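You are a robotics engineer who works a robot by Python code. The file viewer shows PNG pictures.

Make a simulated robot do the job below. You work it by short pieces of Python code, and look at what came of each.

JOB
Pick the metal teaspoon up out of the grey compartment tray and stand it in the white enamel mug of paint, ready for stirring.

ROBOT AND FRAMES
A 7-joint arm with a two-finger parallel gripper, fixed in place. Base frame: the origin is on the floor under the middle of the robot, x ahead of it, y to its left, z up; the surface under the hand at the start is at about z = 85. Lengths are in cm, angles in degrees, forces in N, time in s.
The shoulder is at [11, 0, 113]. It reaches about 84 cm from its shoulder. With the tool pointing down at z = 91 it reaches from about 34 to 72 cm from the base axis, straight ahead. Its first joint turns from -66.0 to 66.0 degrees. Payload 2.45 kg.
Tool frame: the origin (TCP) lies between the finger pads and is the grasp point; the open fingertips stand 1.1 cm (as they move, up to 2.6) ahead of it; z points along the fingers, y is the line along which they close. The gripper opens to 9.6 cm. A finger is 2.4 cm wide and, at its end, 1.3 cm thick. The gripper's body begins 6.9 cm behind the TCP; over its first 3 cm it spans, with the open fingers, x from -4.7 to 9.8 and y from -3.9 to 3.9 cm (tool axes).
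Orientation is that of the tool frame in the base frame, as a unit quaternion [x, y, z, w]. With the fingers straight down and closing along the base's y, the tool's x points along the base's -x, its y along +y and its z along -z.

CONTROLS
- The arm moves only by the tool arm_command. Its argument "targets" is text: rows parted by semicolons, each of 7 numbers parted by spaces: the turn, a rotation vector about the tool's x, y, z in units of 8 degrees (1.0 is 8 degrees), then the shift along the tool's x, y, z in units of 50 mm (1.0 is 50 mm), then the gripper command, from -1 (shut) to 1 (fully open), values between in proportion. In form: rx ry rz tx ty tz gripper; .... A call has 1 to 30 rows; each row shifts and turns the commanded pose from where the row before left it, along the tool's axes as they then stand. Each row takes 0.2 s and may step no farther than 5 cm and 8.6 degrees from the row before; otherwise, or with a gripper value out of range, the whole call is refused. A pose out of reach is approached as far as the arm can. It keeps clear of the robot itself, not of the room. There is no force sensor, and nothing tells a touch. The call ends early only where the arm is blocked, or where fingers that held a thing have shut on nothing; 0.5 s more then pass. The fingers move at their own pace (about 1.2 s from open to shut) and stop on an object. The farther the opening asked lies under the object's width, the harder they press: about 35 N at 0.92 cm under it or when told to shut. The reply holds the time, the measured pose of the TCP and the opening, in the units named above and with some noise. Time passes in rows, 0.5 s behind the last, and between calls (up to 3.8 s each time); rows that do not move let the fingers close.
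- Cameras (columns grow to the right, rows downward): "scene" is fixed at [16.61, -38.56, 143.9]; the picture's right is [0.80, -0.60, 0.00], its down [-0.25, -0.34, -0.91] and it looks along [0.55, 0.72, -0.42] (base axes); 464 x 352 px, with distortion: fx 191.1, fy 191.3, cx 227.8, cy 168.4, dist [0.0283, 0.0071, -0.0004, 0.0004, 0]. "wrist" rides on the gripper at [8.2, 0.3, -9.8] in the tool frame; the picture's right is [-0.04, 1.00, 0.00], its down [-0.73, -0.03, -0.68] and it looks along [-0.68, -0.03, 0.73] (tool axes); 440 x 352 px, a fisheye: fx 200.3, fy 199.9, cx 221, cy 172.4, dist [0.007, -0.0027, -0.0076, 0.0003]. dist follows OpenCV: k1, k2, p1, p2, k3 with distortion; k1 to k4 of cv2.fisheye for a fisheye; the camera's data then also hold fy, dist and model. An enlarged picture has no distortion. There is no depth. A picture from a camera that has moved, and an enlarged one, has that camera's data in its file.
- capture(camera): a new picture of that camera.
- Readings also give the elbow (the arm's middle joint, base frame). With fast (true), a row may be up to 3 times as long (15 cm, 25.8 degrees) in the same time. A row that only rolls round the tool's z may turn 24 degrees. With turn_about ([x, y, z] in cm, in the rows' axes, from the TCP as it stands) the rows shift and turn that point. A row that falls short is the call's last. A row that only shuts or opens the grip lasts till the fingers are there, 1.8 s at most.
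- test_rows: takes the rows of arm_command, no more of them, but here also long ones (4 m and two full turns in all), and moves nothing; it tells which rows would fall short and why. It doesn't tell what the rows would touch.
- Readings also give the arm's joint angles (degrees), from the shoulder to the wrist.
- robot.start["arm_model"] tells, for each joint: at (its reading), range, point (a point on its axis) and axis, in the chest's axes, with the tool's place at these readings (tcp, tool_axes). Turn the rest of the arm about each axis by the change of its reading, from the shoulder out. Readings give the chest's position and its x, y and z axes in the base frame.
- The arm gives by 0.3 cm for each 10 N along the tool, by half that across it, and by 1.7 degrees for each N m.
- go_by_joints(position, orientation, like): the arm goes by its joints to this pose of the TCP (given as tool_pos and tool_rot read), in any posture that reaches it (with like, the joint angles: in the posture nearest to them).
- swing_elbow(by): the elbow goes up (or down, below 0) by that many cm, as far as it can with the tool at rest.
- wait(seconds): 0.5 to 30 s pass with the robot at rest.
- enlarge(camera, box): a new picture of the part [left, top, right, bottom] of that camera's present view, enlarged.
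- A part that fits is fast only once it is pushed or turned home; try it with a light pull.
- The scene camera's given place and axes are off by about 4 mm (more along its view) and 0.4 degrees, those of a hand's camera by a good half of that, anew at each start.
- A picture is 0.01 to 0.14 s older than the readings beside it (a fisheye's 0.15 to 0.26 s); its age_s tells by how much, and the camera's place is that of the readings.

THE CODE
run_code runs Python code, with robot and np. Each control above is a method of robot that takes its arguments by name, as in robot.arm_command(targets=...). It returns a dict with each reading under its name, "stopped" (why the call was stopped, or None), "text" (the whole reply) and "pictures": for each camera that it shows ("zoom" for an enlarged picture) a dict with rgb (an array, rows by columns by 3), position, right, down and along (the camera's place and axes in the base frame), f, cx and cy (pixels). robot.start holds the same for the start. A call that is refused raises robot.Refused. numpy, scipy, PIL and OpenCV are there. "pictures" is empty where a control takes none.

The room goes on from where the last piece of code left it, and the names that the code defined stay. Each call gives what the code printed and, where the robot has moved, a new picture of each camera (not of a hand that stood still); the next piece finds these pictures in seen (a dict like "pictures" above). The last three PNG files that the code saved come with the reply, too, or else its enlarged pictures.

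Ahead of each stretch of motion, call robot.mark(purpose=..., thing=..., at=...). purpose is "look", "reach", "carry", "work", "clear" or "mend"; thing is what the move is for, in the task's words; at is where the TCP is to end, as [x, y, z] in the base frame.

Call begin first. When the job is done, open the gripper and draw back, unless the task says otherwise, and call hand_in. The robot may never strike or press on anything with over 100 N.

Request:
begin()

```text
The code runs in /workdir/runs/start0.
time_s: 0.0
tool_pos: [41.69, -6.67, 117.1]
tool_rot: [0.0, 1.0, 0.0, 0.0]
opening: 9.58
joint angles: [12.0, -0.9, -0.2, 108.9, 0.0, 72.0, -12.1]
elbow: [13.33, -0.49, 145.37]
chest position: [10.93, 0.17, 113.06]
chest axes: [[1.0, 0.0, 0.0], [0.0, 1.0, 0.0], [0.0, 0.0, 1.0]]
at 0 s; pictures: scene, wrist
```

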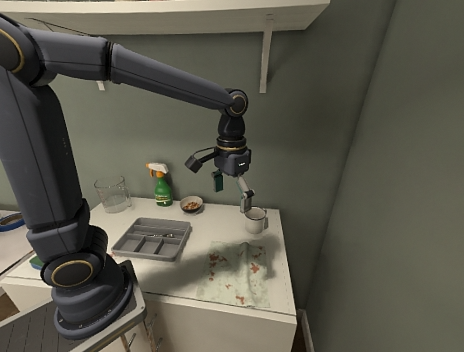

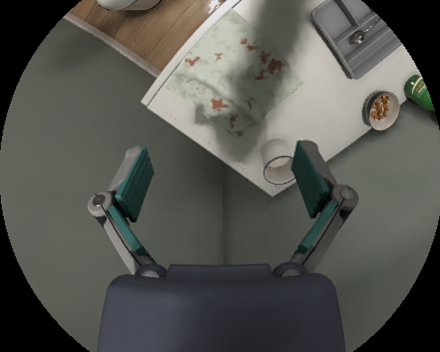

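```python
s=robot.start
print(s.keys())
print(s['text'])
print(s['arm_model'])
for k,p in s['pictures'].items():
    print(k,{a:b for a,b in p.items() if a!='rgb'})
z1=robot.enlarge(camera='scene',box=[105,200,200,272])
z2=robot.enlarge(camera='scene',box=[220,185,300,245])
z3=robot.enlarge(camera='wrist',box=[300,0,410,88])
print(z1['text'])
for z in (z1,z2,z3):
    print({a:b for a,b in z['pictures']['zoom'].items() if a!='rgb'}, z['pictures']['zoom']['rgb'].shape)
```

```text
dict_keys(['stopped', 'text', 'time_s', 'tool_pos', 'tool_rot', 'opening', 'joint angles', 'elbow', 'chest position', 'chest axes', 'pictures', 'arm_model'])
time_s: 0.0
tool_pos: [41.69, -6.67, 117.1]
tool_rot: [0.0, 1.0, 0.0, 0.0]
opening: 9.58
joint angles: [12.0, -0.9, -0.2, 108.9, 0.0, 72.0, -12.1]
elbow: [13.33, -0.49, 145.37]
chest position: [10.93, 0.17, 113.06]
chest axes: [[1.0, 0.0, 0.0], [0.0, 1.0, 0.0], [0.0, 0.0, 1.0]]
{'at': [11.96, -0.86, -0.18, 108.88, -0.01, 71.98, -12.14], 'range': [[-64.0, 64.0], [-84.0, 118.0], [-147.0, 147.0], [2.0, 147.0], [-164.0, 164.0], [-115.0, 115.0], [-172.0, 172.0]], 'point': [[0.0, 0.0, -11.6], [0.0, 0.0, 0.0], [-0.14, 0.03, 9.67], [2.24, -0.48, 32.28], [11.94, -2.57, 31.98], [30.75, -6.61, 25.72], [30.75, -6.61, 19.22]], 'axis': [[0.0, 0.0, -1.0], [0.2072, 0.9783, 0.0], [-0.0147, 0.0031, 0.9999], [0.2102, 0.9777, 0.0], [0.9297, -0.1999, -0.3093], [0.2102, 0.9777, -0.0001], [0.0, -0.0001, -1.0]], 'slides': [False, False, False, False, False, False, False], 'tcp': [30.75, -6.62, 4.06], 'tool_axes': [[-1.0, -0.0001, 0.0], [-0.0001, 1.0, -0.0001], [0.0, -0.0001, -1.0]]}
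scene {'position': array([ 16.61, -38.56, 143.9 ]), 'right': array([ 0.7986, -0.6019,  0.    ]), 'down': array([-0.2547, -0.3379, -0.9061]), 'along': array([ 0.5453,  0.7236, -0.4232]), 'f': 191.1, 'cx': 227.8, 'cy': 168.4, 'fy': 191.3, 'dist': array([ 0.0283,  0.0071, -0.0004,  0.0004,  0.    ]), 'model': 'radial', 'age_s': 0.04}
wrist {'position': array([ 33.58,  -6.18, 126.78]), 'right': array([4.030e-02, 9.992e-01, 5.000e-04]), 'down': array([ 0.733 , -0.03  ,  0.6796]), 'along': array([ 0.679 , -0.027 , -0.7335]), 'f': 200.3, 'cx': 221.0, 'cy': 172.4, 'fy': 199.9, 'dist': array([ 0.007 , -0.0027, -0.0076,  0.0003]), 'model': 'fisheye', 'age_s': 0.191}
4.95 times; it has an f, cx and cy of its own
{'position': array([ 16.61, -38.56, 143.9 ]), 'right': array([ 0.7986, -0.6019,  0.    ]), 'down': array([-0.2547, -0.3379, -0.9061]), 'along': array([ 0.5453,  0.7236, -0.4232]), 'f': 946.0, 'cx': 600.3, 'cy': -154.1, 'age_s': 0.04} (354, 464, 3)
{'position': array([ 16.61, -38.56, 143.9 ]), 'right': array([ 0.7986, -0.6019,  0.    ]), 'down': array([-0.2547, -0.3379, -0.9061]), 'along': array([ 0.5453,  0.7236, -0.4232]), 'f': 1112.3, 'cx': 45.4, 'cy': -92.8, 'age_s': 0.04} (354, 464, 3)
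{'position': array([ 33.58,  -6.18, 126.78]), 'right': array([4.030e-02, 9.992e-01, 5.000e-04]), 'down': array([ 0.733 , -0.03  ,  0.6796]), 'along': array([ 0.679 , -0.027 , -0.7335]), 'f': 258.8, 'cx': -115.1, 'cy': 554.7, 'age_s': 0.191} (440, 440, 3)
at 0 s; pictures: 002_zoom.png, 003_zoom.png, 004_zoom.png
```

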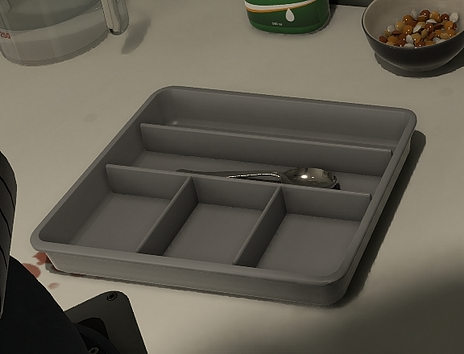

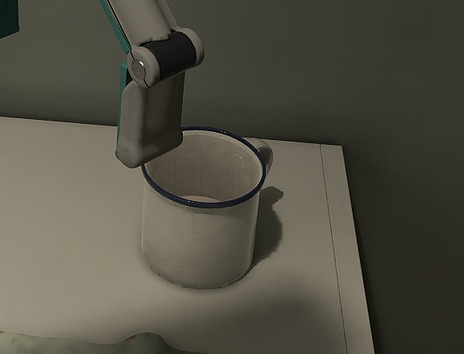

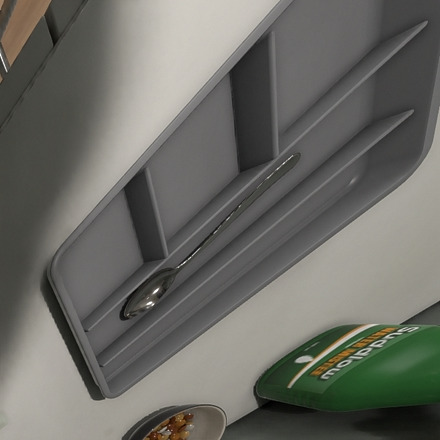

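```python
from PIL import Image
import cv2
def Z(cam,box,name,sc=2):
    r=robot.enlarge(camera=cam,box=box)
    p=r['pictures']['zoom']
    im=Image.fromarray(p['rgb']); im=im.resize((im.width*sc,im.height*sc),Image.LANCZOS); im.save(name)
    p=dict(p); p['sc']=sc
    print(name,r['text'].split('\n')[0],p['rgb'].shape,p['f'],p['cx'],p['cy'])
    return p
def ray(p,u,v):
    sc=p.get('sc',1)
    u=(u+0.5)/sc-0.5; v=(v+0.5)/sc-0.5
    if 'model' in p:
        K=np.array([[p['f'],0,p['cx']],[0,p['fy'],p['cy']],[0,0,1]])
        pt=np.array([[[u,v]]],float)
        if p['model']=='fisheye': x,y=cv2.fisheye.undistortPoints(pt,K,np.array(p['dist']))[0,0]
        else: x,y=cv2.undistortPoints(pt,K,np.array(p['dist']))[0,0]
    else:
        x=(u-p['cx'])/p['f']; y=(v-p['cy'])/p['f']
    d=p['along']+x*p['right']+y*p['down']
    return np.array(p['position'],float),d/np.linalg.norm(d)
def onz(p,u,v,z):
    o,d=ray(p,u,v); return o+d*(z-o[2])/d[2]
def tri(*obs):
    A=np.zeros((3,3));b=np.zeros(3);rs=[]
    for p,u,v in obs:
        o,d=ray(p,u,v);M=np.eye(3)-np.outer(d,d);A+=M;b+=M@o;rs.append((o,M))
    X=np.linalg.solve(A,b)
    return X,[float(np.linalg.norm(M@(X-o))) for o,M in rs]
def proj(p,X):
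    d=np.array(X,float)-p['position']; x,y,z=d@p['right'],d@p['down'],d@p['along']
    if 'model' in p:
        K=np.array([[p['f'],0,p['cx']],[0,p['fy'],p['cy']],[0,0,1]])
        if p['model']=='fisheye': uv=cv2.fisheye.projectPoints(np.array([[[x,y,z]]]),np.zeros(3),np.zeros(3),K,np.array(p['dist']))[0][0,0]
        else: uv=cv2.projectPoints(np.array([[[x,y,z]]]),np.zeros(3),np.zeros(3),K,np.array(p['dist']))[0][0,0]
    else: uv=np.array([p['cx']+p['f']*x/z,p['cy']+p['f']*y/z])
    sc=p.get('sc',1)
    return (uv+0.5)*sc-0.5
np.set_printoptions(precision=2,suppress=True)
sT=Z('scene',[108,208,196,274],'sT.png')
wT=Z('wrist',[325,0,400,80],'wT.png')
wM=Z('wrist',[245,125,315,195],'wM.png')
```

```text
sT.png 5.34 times; it has an f, cx and cy of its own (354, 464, 3) 1021.4 632.5 -207.0
wT.png 1.38 times; it has an f, cx and cy of its own (440, 440, 3) 276.5 -153.1 592.8
wM.png 5.54 times; it has an f, cx and cy of its own (440, 440, 3) 1110.5 -133.8 296.8
at 0 s; pictures: sT.png, wT.png, wM.png
```

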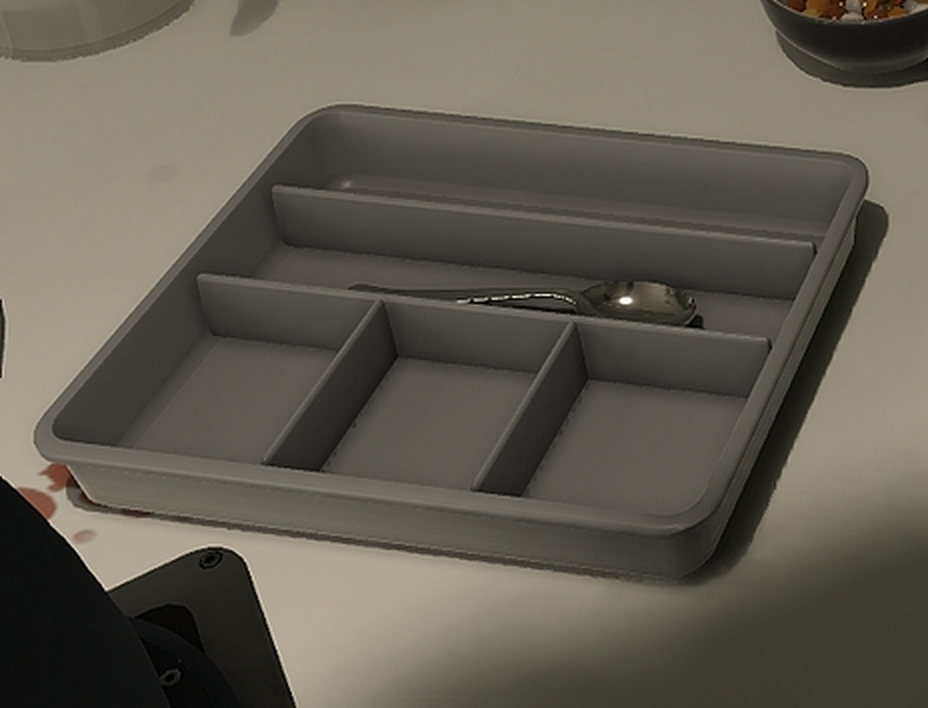

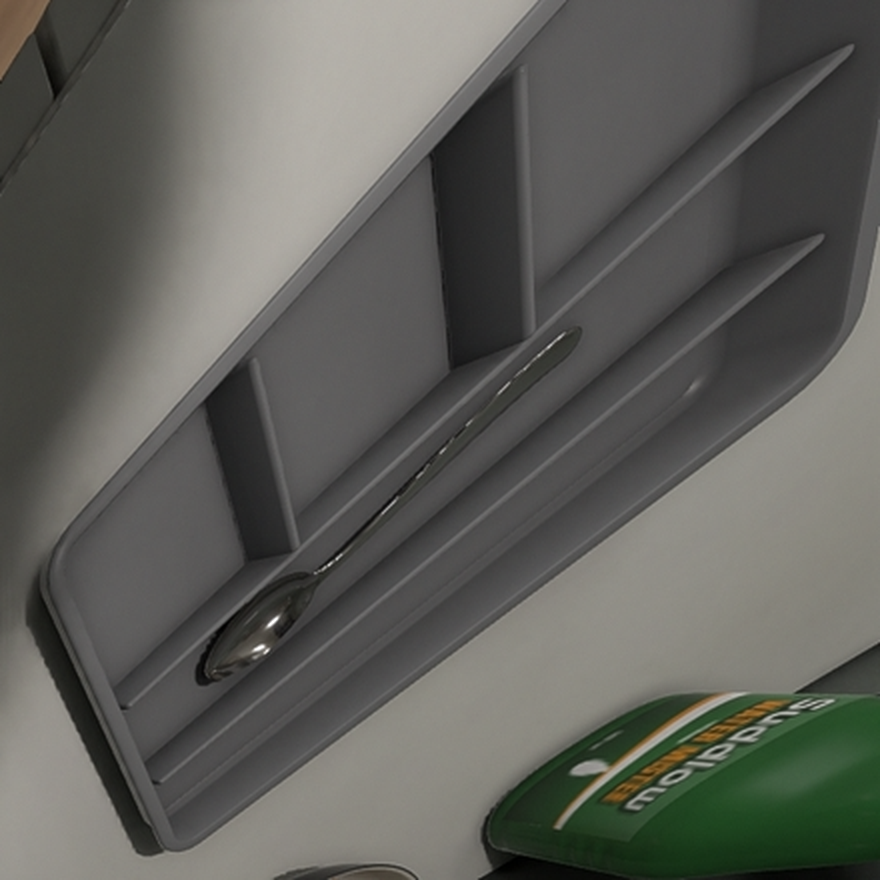

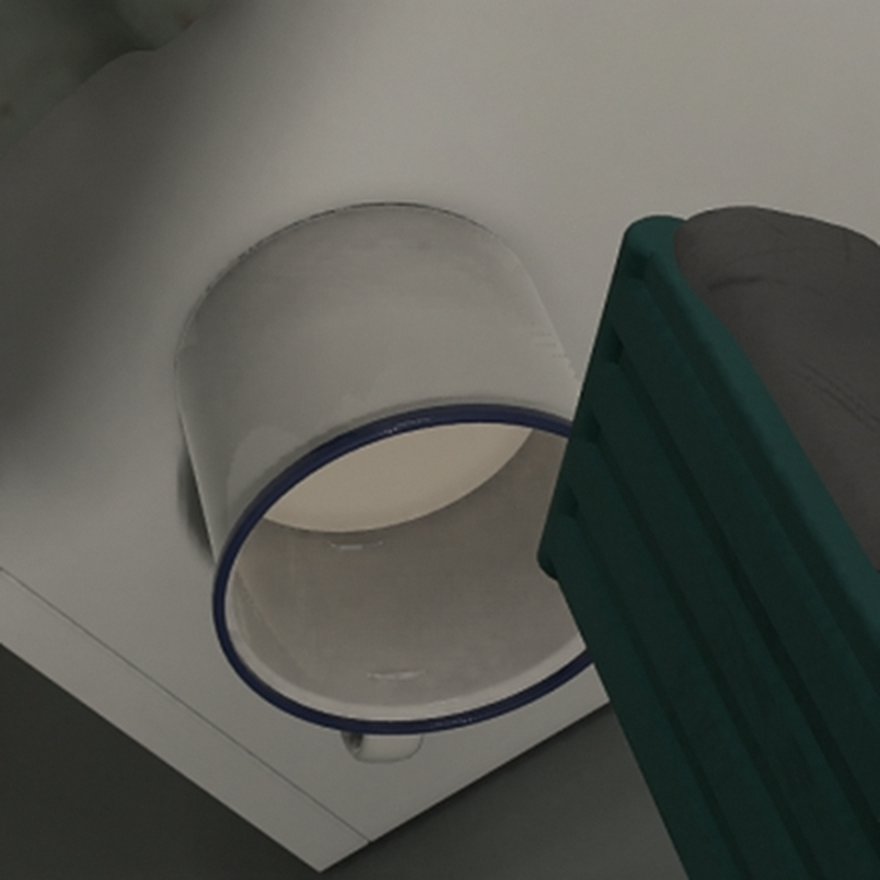

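```python
pts={'d1L':((200,276),(853,45)),'d1R':((770,341),(128,708)),'A':((383,301),(530,337)),'B':((573,322),(295,549)),
'd2L':((274,186),(823,236)),'d2R':((815,243),(158,783)),'tip':((696,308),(208,675)),'end':((349,288),(580,329)),'neck':((585,298),(316,574))}
P={}
for k,(a,b) in pts.items():
    X,e=tri((sT,*a),(wT,*b));P[k]=X;print(k,X,np.round(e,2))
sM=Z('scene',[228,195,288,241],'sM.png')
sS=Z('scene',[135,222,185,250],'sS.png')
sA=Z('scene',[60,130,330,330],'sA.png')
```

```text
d1L [19.89 32.74 87.68] [0.05 0.05]
d1R [35.92 17.36 87.03] [0.03 0.03]
A [25.07 27.67 87.36] [0.08 0.08]
B [30.41 22.25 87.35] [0. 0.]
d2L [23.36 36.19 87.74] [0.03 0.03]
d2R [39.28 20.41 87.55] [0. 0.]
tip [34.76 21.71 85.9 ] [0.02 0.02]
end [24.52 31.23 85.52] [0.01 0.01]
neck [31.33 24.29 86.5 ] [0.17 0.17]
sM.png 7.74 times; it has an f, cx and cy of its own (354, 464, 3) 1478.7 -0.8 -205.0
sS.png 9.38 times; it has an f, cx and cy of its own (354, 464, 3) 1792.2 862.9 -452.0
sA.png 1.75 times; it has an f, cx and cy of its own (354, 464, 3) 334.7 286.8 72.4
at 0 s; pictures: sM.png, sS.png, sA.png
```

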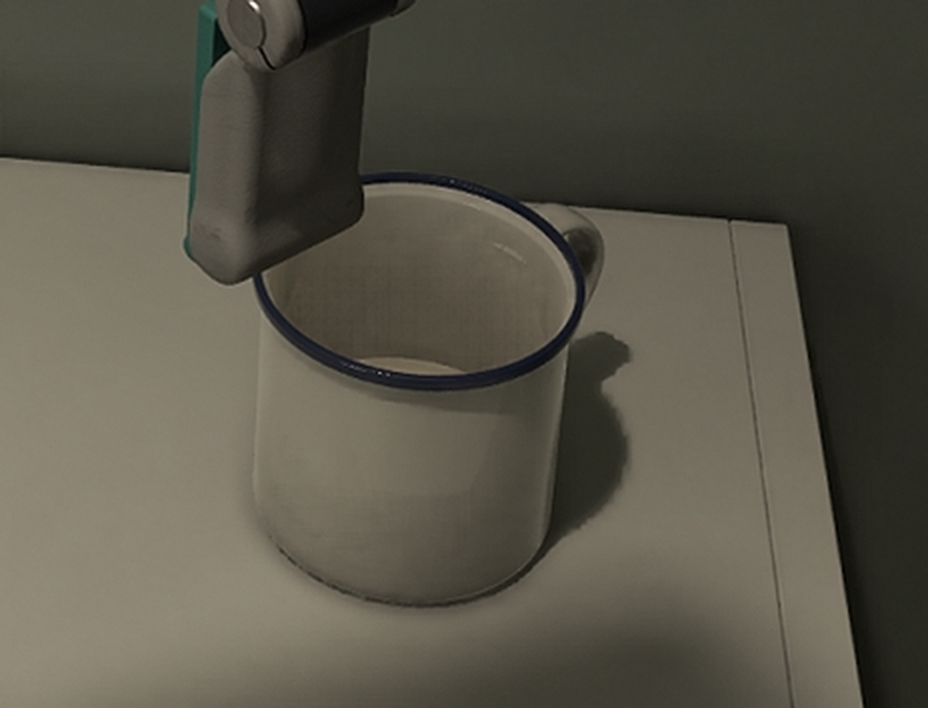

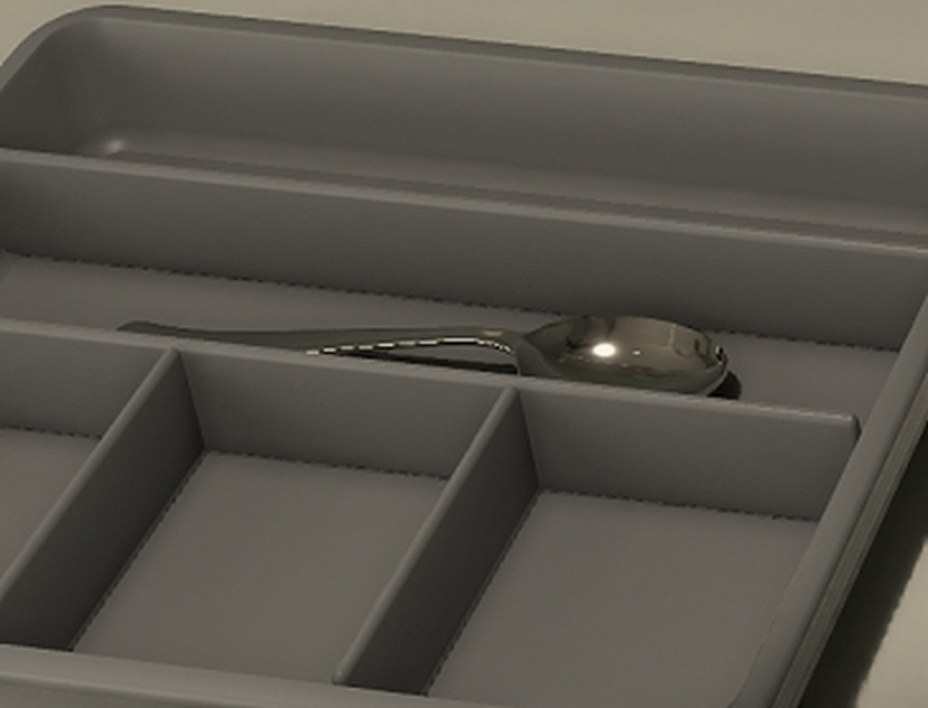

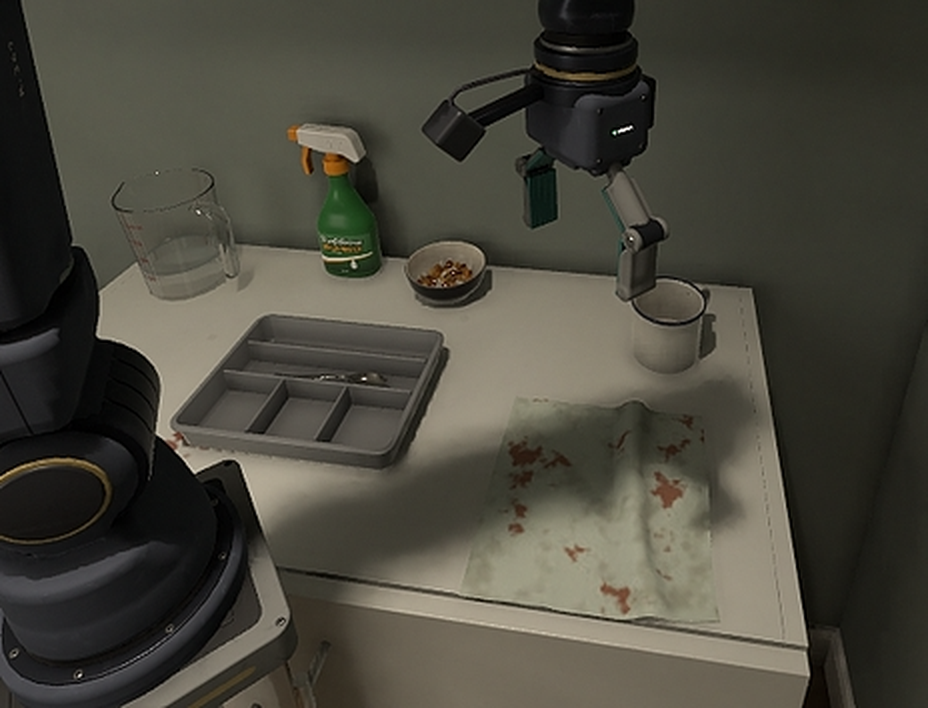

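```python
from scipy.optimize import least_squares
def bluepts(p):
    im=p['rgb'].astype(int)
    m=(im[...,2]-im[...,1]>4)&(im[...,2]-im[...,0]>3)&(im.sum(2)<190)
    v,u=np.nonzero(m); return np.c_[u,v]*2+0.5
a=bluepts(sM); a=a[(a[:,1]>165)&(a[:,1]<400)&(a[:,0]>245)&(a[:,0]<595)]
b=bluepts(wM); b=b[(b[:,0]<570)&(b[:,1]>395)&(b[:,1]<740)&(b[:,0]>205)]
print(len(a),len(b))
def rays(p,pts): return np.array([ray(p,*q)[1] for q in pts])
ra,rb=rays(sM,a),rays(wM,b)
def res(x):
    out=[]
    for p,r in((sM,ra),(wM,rb)):
        o=p['position'];X=o+r*((x[2]-o[2])/r[:,2])[:,None]
        out.append(np.hypot(X[:,0]-x[0],X[:,1]-x[1])-x[3])
    return np.concatenate(out)
f=least_squares(res,[66,8,93,4],loss='soft_l1',f_scale=0.2);print('rim',f.x,np.std(f.fun))
rim=f.x
print('corner',tri((sM,787,224),(wM,321,871)),tri((sM,729,219),(wM,370,842)))
print('mug bottom near',onz(sM,410,606,85),onz(wM,380,203,85))
for nm,uv in dict(backL=(240,245),backR=(752,288),frontR=(808,650),frontL=(290,570),bottle=(352,268),bowl=(447,295),jug=(185,285)).items(): print(nm,onz(sA,*uv,85))
# floor of tray
print(tri((sT,397,356),(wT,451,370)),tri((sT,588,379),(wT,247,562)))
```

```text
1230 2950
rim [65.92  7.39 92.01  4.5 ] 0.12950274926454686
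corner (array([85.24,  9.29, 83.78]), [0.074009251963888, 0.0740092519638771]) (array([83.72, 10.47, 83.98]), [0.08796514717864827, 0.0879651471786565])
mug bottom near [62.24  3.46 85.  ] [61.09  7.02 85.  ]
backL [28.09 64.19 85.  ]
backR [83.81  8.42 85.  ]
frontR [ 50.27 -24.8   85.  ]
frontL [19.25  6.57 85.  ]
bottle [39.96 47.53 85.  ]
bowl [48.3  33.19 85.  ]
jug [19.3  57.92 85.  ]
(array([25.13, 27.44, 84.67]), [0.024114679419117508, 0.024114679419105958]) (array([30.54, 22.16, 84.51]), [0.00391440159145971, 0.003914401591457366])
at 0 s; pictures: none, as the robot has not moved
```

```python
w0=s['pictures']['wrist']
print(proj(w0,P['tip']),proj(w0,P['end']))
wS=Z('wrist',[347,12,386,48],'wS.png')
sH=Z('scene',[140,225,168,246],'sH.png')
def projN(p,X):
    d=X-p['position']; x,y,z=d@p['right'],d@p['down'],d@p['along']
    return p['cx']+p['f']*x/z,p['cy']+p['f']*y/z
def rect(p,O,e1,e2,r1,r2,ppc,name,gain=1.5,grid=True):
    a=np.arange(r1[0],r1[1],1/ppc); b=np.arange(r2[1],r2[0],-1/ppc)
    A,B=np.meshgrid(a,b); X=np.array(O)+A[...,None]*np.array(e1)+B[...,None]*np.array(e2)
    u,v=projN(p,X)
    im=cv2.remap(p['rgb'],u.astype(np.float32),v.astype(np.float32),cv2.INTER_CUBIC)
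    im=np.clip(im*float(gain),0,255).astype(np.uint8)
    if grid:
        for i in range(int(np.ceil(r1[0])),int(r1[1])+1):
            x=int(round((i-r1[0])*ppc)); cv2.putText(im,str(i),(x-4,12),0,0.4,(255,255,0),1)
            for j in range(int(np.ceil(r2[0])),int(r2[1])+1):
                y=int(round((r2[1]-j)*ppc)); cv2.circle(im,(x,y),1,(255,0,0),-1)
                if i==int(np.ceil(r1[0])): cv2.putText(im,str(j),(2,y+4),0,0.4,(255,255,0),1)
    if name: Image.fromarray(im).save(name)
    return im
h=P['tip']-P['end'];h[2]=0;h/=np.linalg.norm(h);n=np.array([-h[1],h[0],0]);up=np.array([0,0,1.])
print(h,n)
E=P['end'].copy()
i1=rect(wS,[E[0],E[1],85.6],h,n,(-2,16),(-3,3),55,None)
i2=rect(sS,[E[0],E[1],0],h,up,(-2,16),(82,90),55,None)
Image.fromarray(np.vstack([i1,i2])).save('r.png')
```

```text
[351.4   42.91] [384.37  14.58]
wS.png 1.71 times; it has an f, cx and cy of its own (440, 440, 3) 342.1 -293.9 733.5
sH.png 15.81 times; it has an f, cx and cy of its own (354, 464, 3) 3021.8 1390.6 -875.3
[ 0.73 -0.68  0.  ] [0.68 0.73 0.  ]
at 0 s; pictures: wS.png, sH.png, r.png
```

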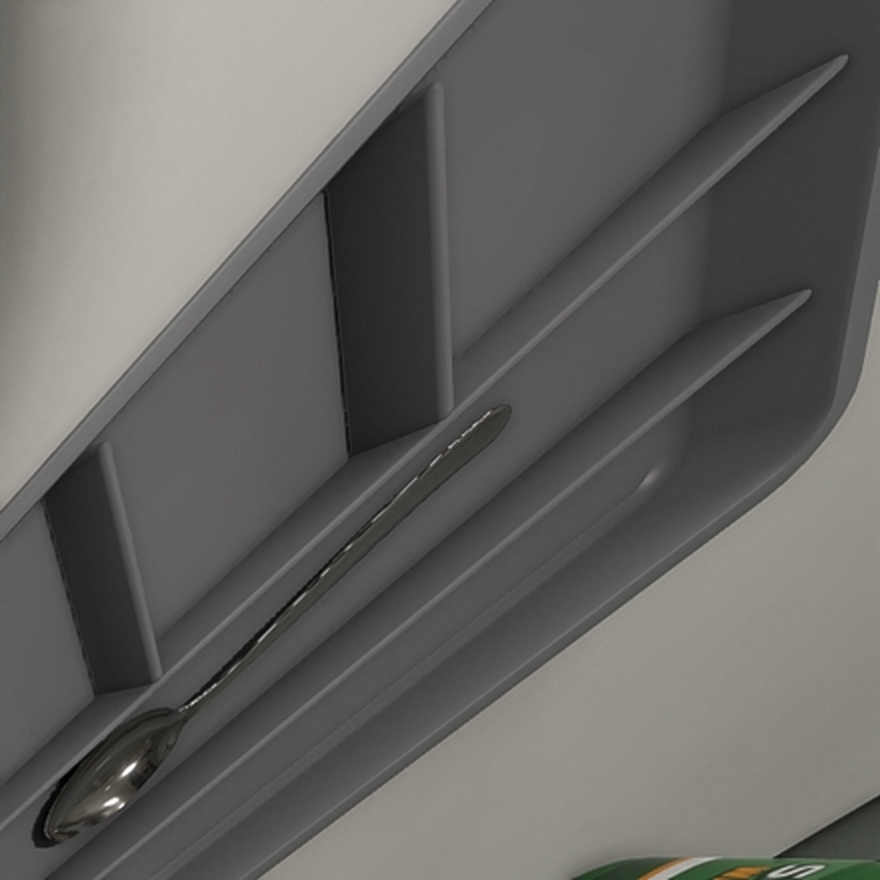

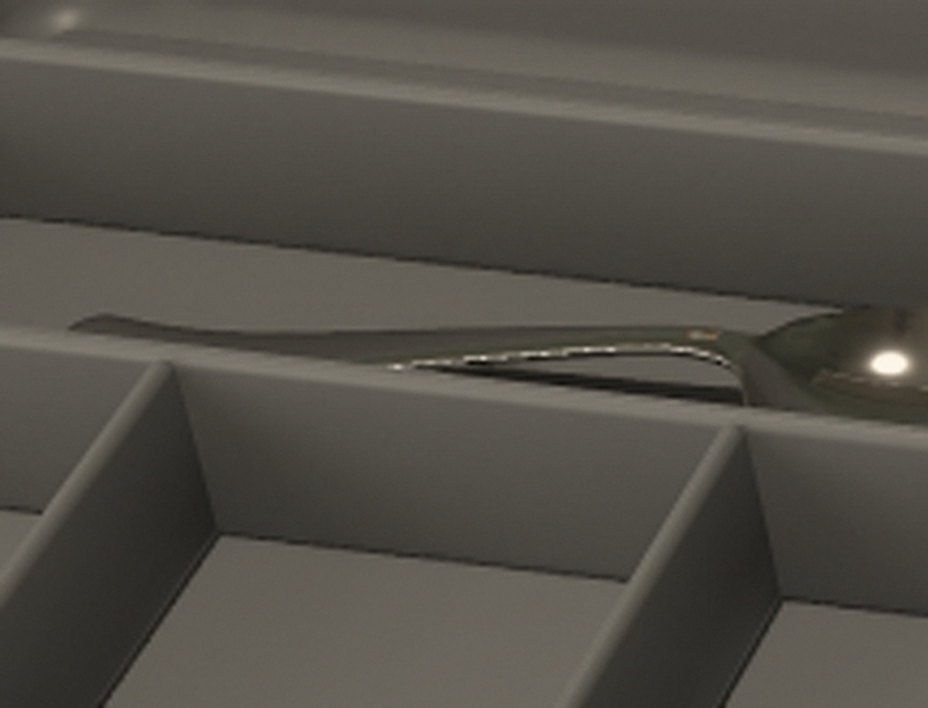

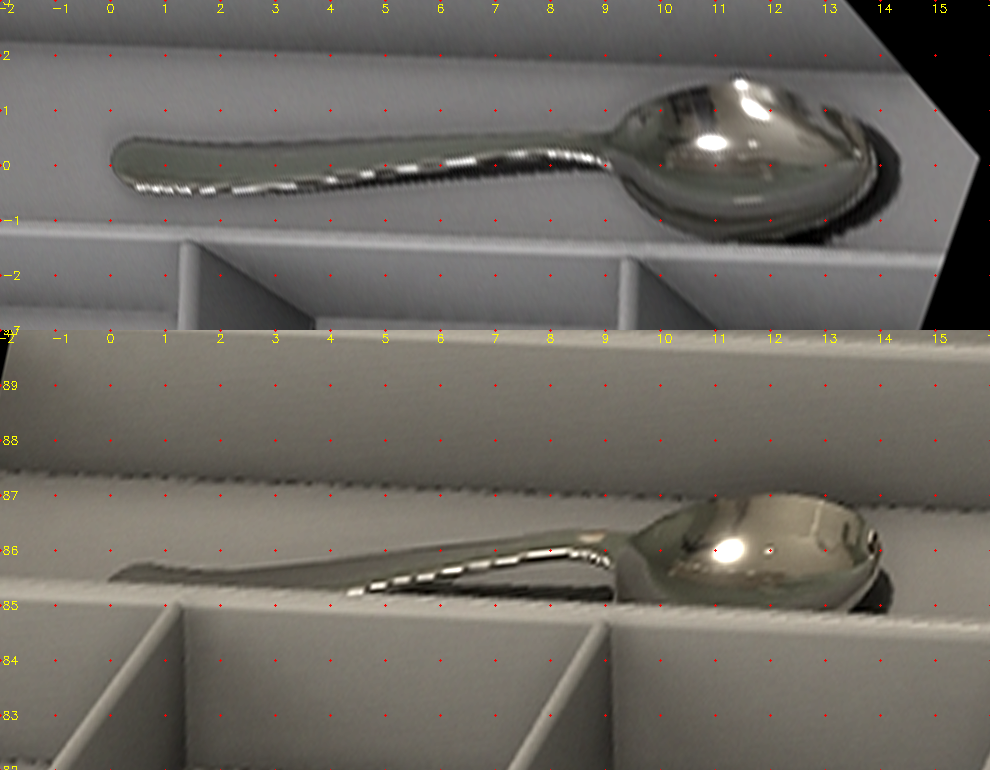

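```python
from scipy.spatial.transform import Rotation as Rot, Slerp
sc0=s['pictures']['scene']
def onplane(p,u,v,N,c):
    o,d=ray(p,u,v);N=np.array(N,float);return o+d*(c-o@N)/(d@N)
b1=onplane(sc0,263,93,[1,1,0],95);b2=onplane(sc0,305,30,[1,1,0],95);print('shelf',b1,b2,onz(sc0,329,4,b2[2]))
def Rtool(hd,alpha):
    a=np.radians(alpha);hd=np.array(hd,float);hd/=np.linalg.norm(hd)
    z=-up*np.cos(a)+hd*np.sin(a);x=-hd*np.cos(a)-up*np.sin(a);y=np.cross(z,x)
    return Rot.from_matrix(np.c_[x,y,z])
def g(op): return op/9.6*2-1
def mkrows(p0,R0,poses):
    rows=[];p,R=np.array(p0,float),R0
    for q,Q,gr in poses:
        rv=np.degrees((R.inv()*Q).as_rotvec())/8;t=R.inv().apply(np.array(q)-p)/5
        rows.append(' '.join('%.5f'%v for v in [*rv,*t,gr]));p,R=np.array(q,float),Q
    return '; '.join(rows)
cp=np.array(s['tool_pos']);cR=Rot.from_quat(s['tool_rot'])
Rg=Rtool(h,8)
G=E+h*4.3;G[2]=84.9
pre=G-Rg.apply([0,0,1])*(2.6+6.5)
print(pre)
print(robot.test_rows(targets=mkrows(cp,cR,[(pre,Rg,0),(G-Rg.apply([0,0,2.6]),Rg,0)]))['text'])
for az in(-60,-90,-120):
    hp=np.array([np.cos(np.radians(az)),np.sin(np.radians(az)),0]);Rp=Rtool(hp,-58)
    ft=np.array([rim[0],rim[1],93])-hp*3
    tp=ft-Rp.apply([0,0,2.6])
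    print(az,robot.test_rows(targets=mkrows(cp,cR,[(pre,Rg,0),(G-Rg.apply([0,0,2.6]),Rg,0),(pre,Rg,0),(tp+up*11,Rp,0),(tp,Rp,0)]))['text'])
```

```text
shelf [ 76.81  18.19 138.71] [ 85.54   9.46 158.32] [ 67.64  -8.07 158.32]
[26.74 29.16 93.91]
every row is in reach
-60 would fall short: row 4, 5 (row 4: joint 6 at its end (1 is at the shoulder); short by 2.0 cm and 3.0 degrees; no clear posture reaches the last pose from here; it does with the tool turned by [8.0, -14.0, -25.0] degrees about the base axes)
-90 every row is in reach
-120 every row is in reach
at 0 s; pictures: scene, wrist
```

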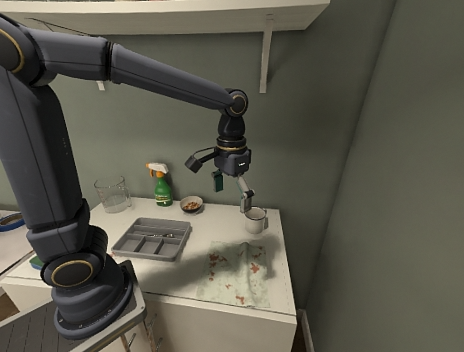

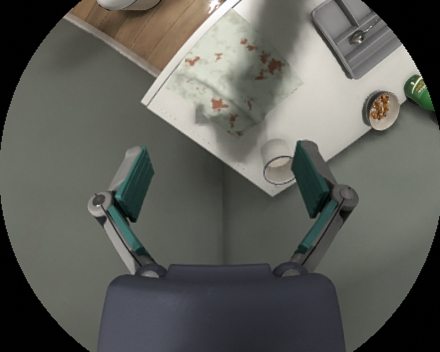

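```python
def smooth(t): return t*t*(3-2*t)
def path(p0,R0,p1,R1,N,g0,g1,c1=None,c2=None,rot_rng=(0,1),g_rng=(0,1)):
    p0=np.array(p0,float);p1=np.array(p1,float)
    if c1 is None: c1=p0+(p1-p0)/3
    if c2 is None: c2=p0+(p1-p0)*2/3
    sl=Slerp([0,1],Rot.concatenate([R0,R1]));out=[]
    for i in range(1,N+1):
        u=smooth(i/N)
        p=(1-u)**3*p0+3*u*(1-u)**2*c1+3*u*u*(1-u)*c2+u**3*p1
        ur=np.clip((u-rot_rng[0])/(rot_rng[1]-rot_rng[0]),0,1);ug=np.clip((u-g_rng[0])/(g_rng[1]-g_rng[0]),0,1)
        out.append((p,sl(ur),g0+(g1-g0)*ug))
    return out
def go(poses):
    global cp,cR,last
    r=robot.arm_command(targets=mkrows(cp,cR,poses));last=r
    cp,cR=np.array(poses[-1][0]),poses[-1][1]
    print(r['text']);print('stopped',r['stopped'],'cmd',cp,'err',np.array(r['tool_pos'])-cp,np.degrees((cR.inv()*Rot.from_quat(r['tool_rot'])).as_rotvec()))
    return r
hT=np.array([0.722,-0.692,0]);hT/=np.linalg.norm(hT)
Rg=Rtool(hT,8)
pre=G-Rg.apply([0,0,1])*(2.6+5.2)
go1=g(1.5)
ps=path(cp,cR,pre,Rg,20,1,go1,c1=cp+np.array([-2,15,-2.]),c2=pre-Rg.apply([0,0,12]),rot_rng=(0,0.92),g_rng=(0,0.8))
print(robot.test_rows(targets=mkrows(cp,cR,ps))['text'])
print(max(np.linalg.norm(ps[i+1][0]-ps[i][0]) for i in range(len(ps)-1)))
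robot.mark(purpose='reach',thing='metal teaspoon',at=[float(v) for v in pre])
r=go(ps)
```

```text
every row is in reach
4.175141680497051
time_s: 4.3
tool_pos: [26.92, 29.08, 92.65]
tool_rot: [0.372, 0.925, -0.028, 0.066]
opening: 1.5
joint angles: [-45.3, 32.4, 25.0, 123.7, -37.4, 35.5, 143.4]
elbow: [23.87, 14.52, 139.08]
joints allow a turn about the tool's z of: [40.0, -340.0]
chest position: [10.93, 0.17, 113.06]
chest axes: [[1.0, 0.0, 0.0], [0.0, 1.0, 0.0], [0.0, 0.0, 1.0]]
stopped None cmd [26.88 29.05 92.62] err [0.04 0.03 0.03] [ 0.16 -0.22  0.02]
at 4 s; pictures: scene, wrist
```

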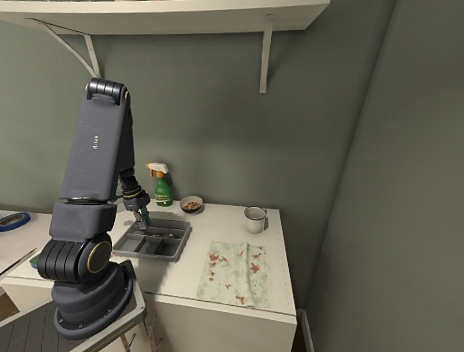

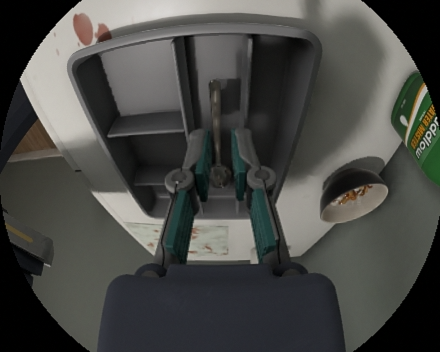

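```python
r1=r
w1=Z('wrist',[160,65,280,195],'w1.png')
w1b=Z('wrist',[95,20,300,225],'w1b.png')
s1=Z('scene',[122,205,182,251],'s1.png')
print({a:b for a,b in w1.items() if a!='rgb'})
```

```text
w1.png 3.00 times; it has an f, cx and cy of its own (440, 440, 3) 600.3 223.6 369.6
w1b.png 1.46 times; it has an f, cx and cy of its own (440, 440, 3) 292.8 284.4 346.5
s1.png 7.75 times; it has an f, cx and cy of its own (354, 464, 3) 1481.3 814.7 -281.2
{'position': array([ 20.29,  36.08, 101.23]), 'right': array([0.72, 0.69, 0.  ]), 'down': array([ 0.44, -0.46,  0.78]), 'along': array([ 0.54, -0.56, -0.63]), 'f': 600.3, 'cx': 223.6, 'cy': 369.6, 'age_s': 0.177, 'sc': 2}
at 4 s; pictures: w1.png, w1b.png, s1.png
```

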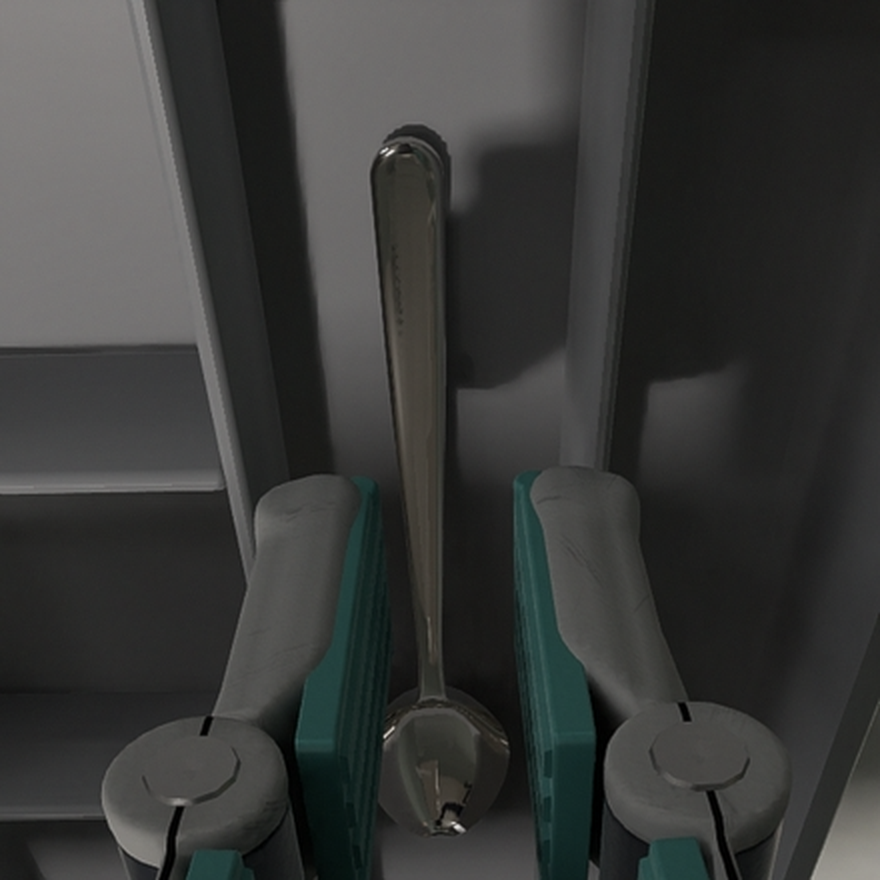

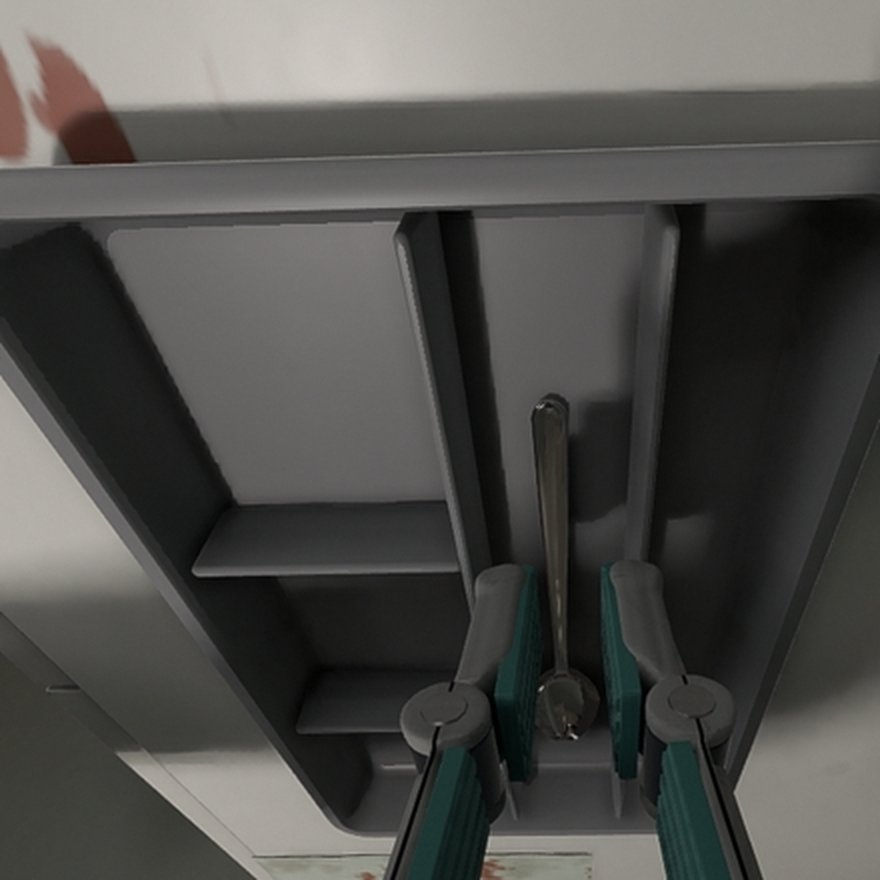

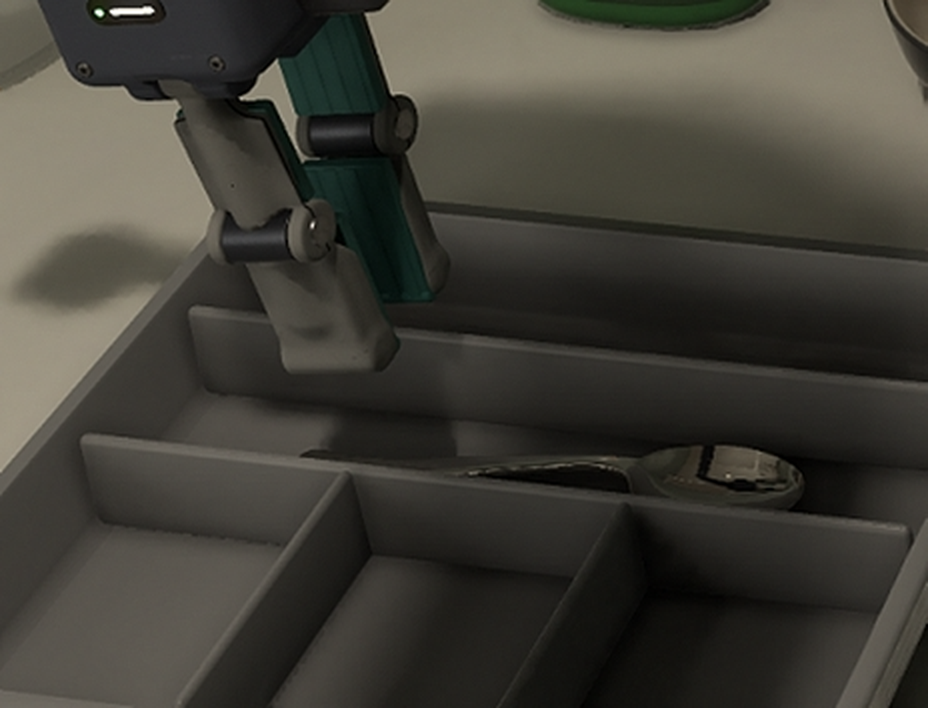

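```python
def Zg(cam,box,name,gain=1.8):
    p=Z(cam,box,name)
    im=np.array(Image.open(name)).astype(float);im=np.clip(255*(im/255*gain)**0.8,0,255).astype(np.uint8);Image.fromarray(im).save(name);return p
s2=Zg('scene',[130,208,160,238],'s2.png')
w2=Zg('wrist',[180,115,262,205],'w2.png')
w3=Zg('wrist',[165,25,265,95],'w3.png')
```

```text
s2.png 11.91 times; it has an f, cx and cy of its own (354, 464, 3) 2276.7 1210.7 -468.1
w2.png 4.71 times; it has an f, cx and cy of its own (440, 440, 3) 943.9 219.8 282.5
w3.png 3.48 times; it has an f, cx and cy of its own (440, 440, 3) 696.7 247.6 688.5
at 4 s; pictures: s2.png, w2.png, w3.png
```

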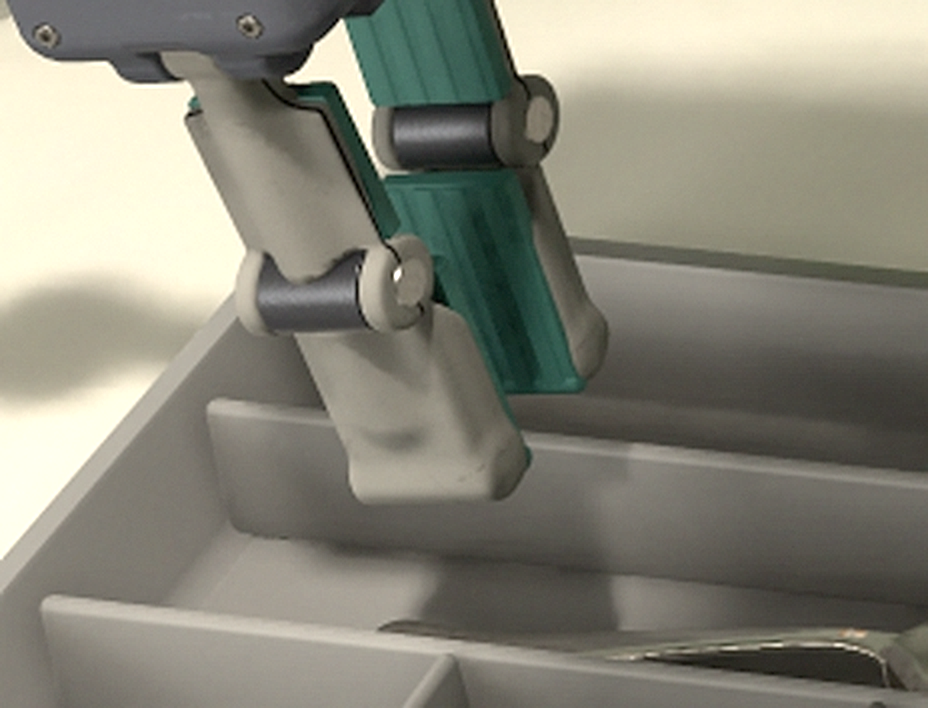

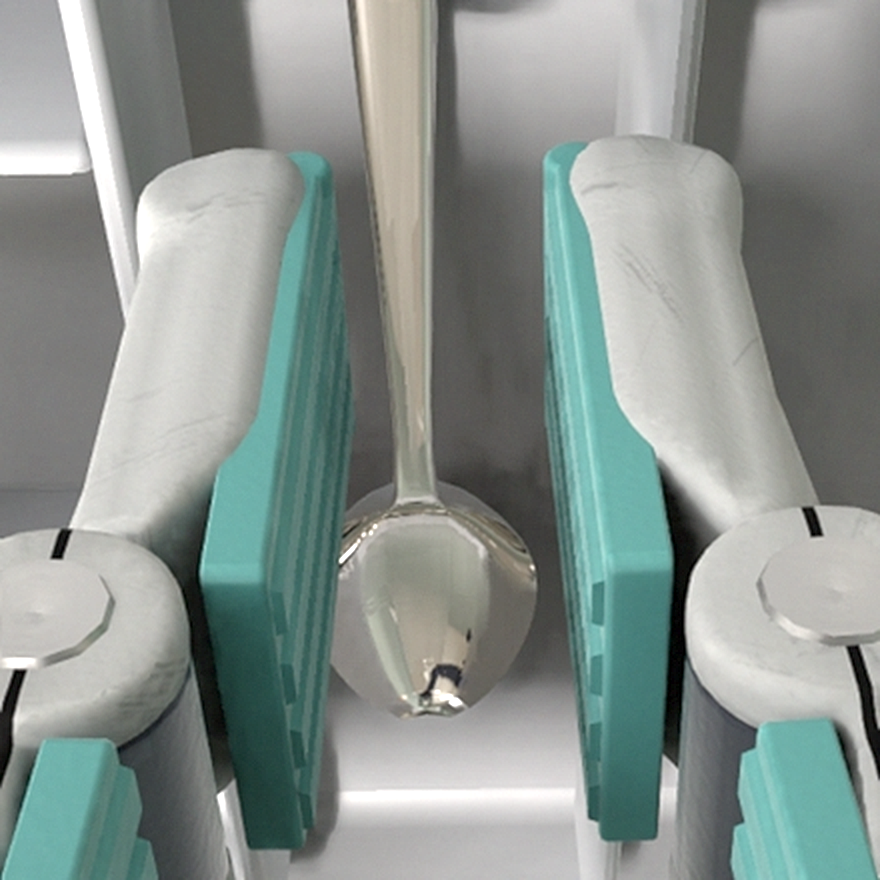

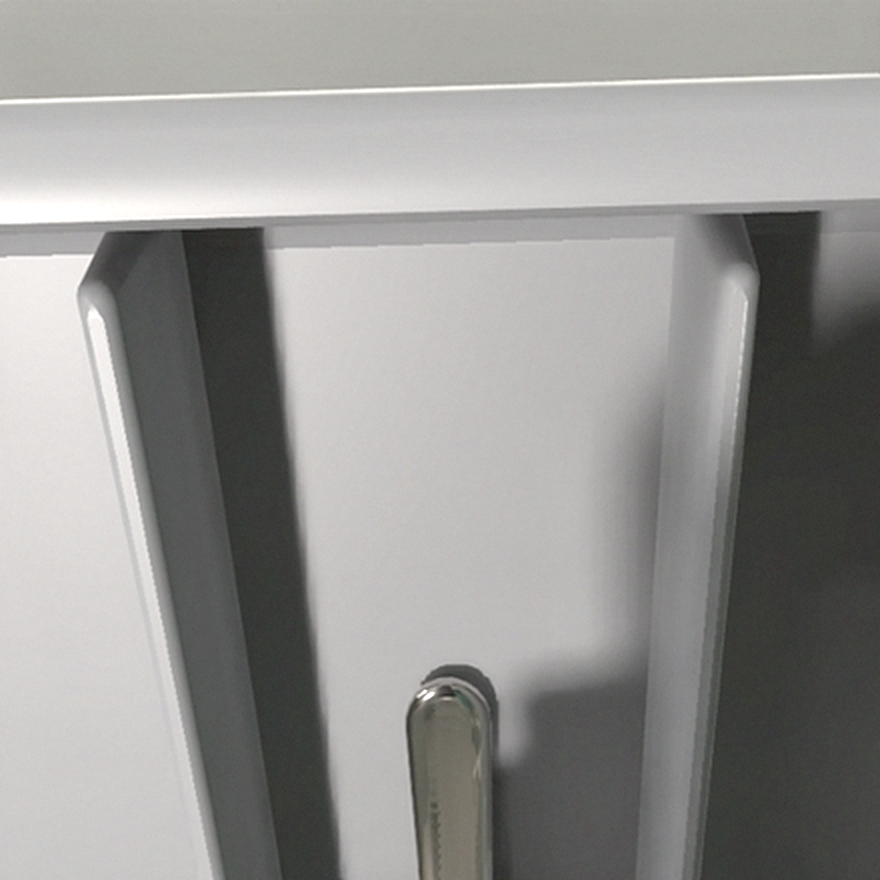

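```python
Rt1=Rot.from_quat(r1['tool_rot']);Rt1=Slerp([0,1],Rot.concatenate([Rt1,cR]))(0.5);pt1=(np.array(r1['tool_pos'])+cp)/2
for p in (sT,sM,sS,sA,sH,s1,s2): p['cam']='s'
for p in (wT,wM,wS,w1,w1b,w2,w3): p['cam']='w'
def corr(p,x):
    q=dict(p);k=0 if p['cam']=='s' else 6
    M=np.c_[p['right'],p['down'],p['along']]
    q['position']=p['position']+M@x[k:k+3]
    M2=M@Rot.from_rotvec(np.radians(x[k+3:k+6])).as_matrix()
    q['right'],q['down'],q['along']=M2.T
    return q
obs={'d1L':[(sT,200,276),(wS,845,58),(w3,97,295),(s2,45,599)],
'd2L':[(sT,274,186),(wS,809,293),(w3,742,275),(s2,211,402)],
'A':[(sH,167,359),(wS,447,418),(w1,229,484)],
'B':[(sH,738,423),(wS,156,678)],
'd1R':[(sS,855,418),(wT,128,708),(w1b,517,818)],
'd2R':[(sT,815,243),(wT,158,783),(w1b,618,816)],
'A2':[(w1b,194,573),(wS,437,85),(sS,338,681)],
'B2':[(w1b,297,730),(wS,104,446),(sT,476,487)],
'end':[(w3,447,677),(wS,510,406),(sH,70,326)],
'tip':[(w2,436,716),(wS,50,838),(sS,727,362)],
'Af':[(sH,216,532),(wS,352,456)],
'Bf':[(sH,781,597),(wS,96,694)],
'c1':[(sM,787,224),(wM,321,871)],'c2':[(sM,729,219),(wM,370,842)]}
names=list(obs)
X0=np.array([tri(*obs[k])[0] for k in names])
tobs=[(w1,190,772,0,1,-1),(w1,699,757,0,1,1),(s2,410,285,0,-1,-1),(s2,539,120,0,-1,1),
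(w2,329,156,1,1,-1),(w2,546,148,1,1,1),(s2,578,391,1,-1,1),
(w2,264,581,2,1,-1),(w2,608,571,2,1,1),(w2,304,848,2,-1,-1),(w2,600,839,2,-1,1),(s2,384,183,2,1,1)]
T0=np.array([[1.3,2,-2.2],[1.1,.75,2.5],[1.1,.85,-1.8]])
def resid(x):
    C=x[:12];X=x[12:12+3*len(names)].reshape(-1,3);T=x[12+3*len(names):].reshape(-1,3)
    out=list(C/np.array([.4,.4,.7,.4,.4,.4,.22,.22,.35,.22,.22,.22]))
    def e(p,Xw,u,v):
        sig=max(1.5,p['f']*2*(0.0006 if p['cam']=='s' else 0.002))
        if p is wS or p is wT: sig=3.5
        return (proj(corr(p,C),Xw)-[u,v])/sig
    for k,Xk in zip(names,X):
        for p,u,v in obs[k]: out+=list(e(p,Xk,u,v))
    for p,u,v,i,sx,sy in tobs: out+=list(e(p,pt1+Rt1.apply(T[i]*[sx,sy,1]),u,v))
    out+=list((X[:8,2]-X[:8,2].mean())/0.03)
    out+=[(X[10,2]-X[11,2])/0.03,(X[12,2]-X[13,2])/.03,(X[10,2]-X[12,2]-0.3)/0.15]
    return np.array(out)
f=least_squares(resid,np.r_[np.zeros(12),X0.ravel(),T0.ravel()])
C=f.x[:12];X=f.x[12:12+3*len(names)].reshape(-1,3);T=f.x[12+3*len(names):].reshape(-1,3)
sd=np.sqrt(np.diag(np.linalg.inv(f.jac.T@f.jac)))
print('rms',np.sqrt(np.mean(f.fun**2)),np.abs(f.fun).max(),C)
for i,k in enumerate(names): print(k,X[i],sd[12+3*i:15+3*i],'tool',Rt1.inv().apply(X[i]-pt1))
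print(T,sd[-9:])
Q=dict(zip(names,X))
```

```text
rms 10.330939453991974 74.75172316297348 [-6.87 -2.18  0.2  -1.47  4.32 -2.07 -0.4  -0.34  1.55 -1.21  1.42 -0.84]
d1L [20.9  31.02 87.89] [0.04 0.04 0.23] tool [ 6.3  -2.74  3.91]
d2L [24.08 34.33 87.86] [0.04 0.04 0.23] tool [6.3  1.86 3.92]
A [25.83 26.16 87.89] [0.04 0.04 0.22] tool [-0.55 -2.84  4.88]
B [30.67 21.4  87.78] [0.05 0.07 0.23] tool [-7.26 -2.91  5.95]
d1R [35.83 16.65 87.86] [0.06 0.06 0.22] tool [-14.21  -2.78   6.85]
d2R [39.37 19.81 87.87] [0.06 0.07 0.23] tool [-14.58   1.96   6.89]
A2 [22.6  18.63 87.65] [0.05 0.06 0.22] tool [ -3.37 -10.5    5.53]
B2 [25.82 16.28 87.82] [0.05 0.06 0.22] tool [-7.31 -9.97  5.92]
end [25.28 30.01 85.52] [0.04 0.04 0.23] tool [ 2.81 -0.43  6.79]
tip [35.   20.87 86.46] [0.05 0.06 0.23] tool [-10.53  -0.3    7.75]
Af [26.1  29.42 81.74] [0.06 0.19 0.29] tool [ 2.35 -0.28 10.67]
Bf [31.59 24.07 81.75] [0.07 0.17 0.29] tool [-5.24 -0.35 11.75]
c1 [90.99 10.62 80.55] [0.36 0.21 0.33] tool [-56.73  31.06  20.25]
c2 [89.5  12.03 80.53] [0.35 0.21 0.33] tool [-54.69  31.06  19.98]
[[ 0.88  2.   -1.91]
 [ 0.81  0.73  2.49]
 [ 1.07  0.84 -1.86]] [0.04 0.02 0.23 0.04 0.02 0.24 0.02 0.01 0.23]
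at 4 s; pictures: none, as the robot has not moved
```

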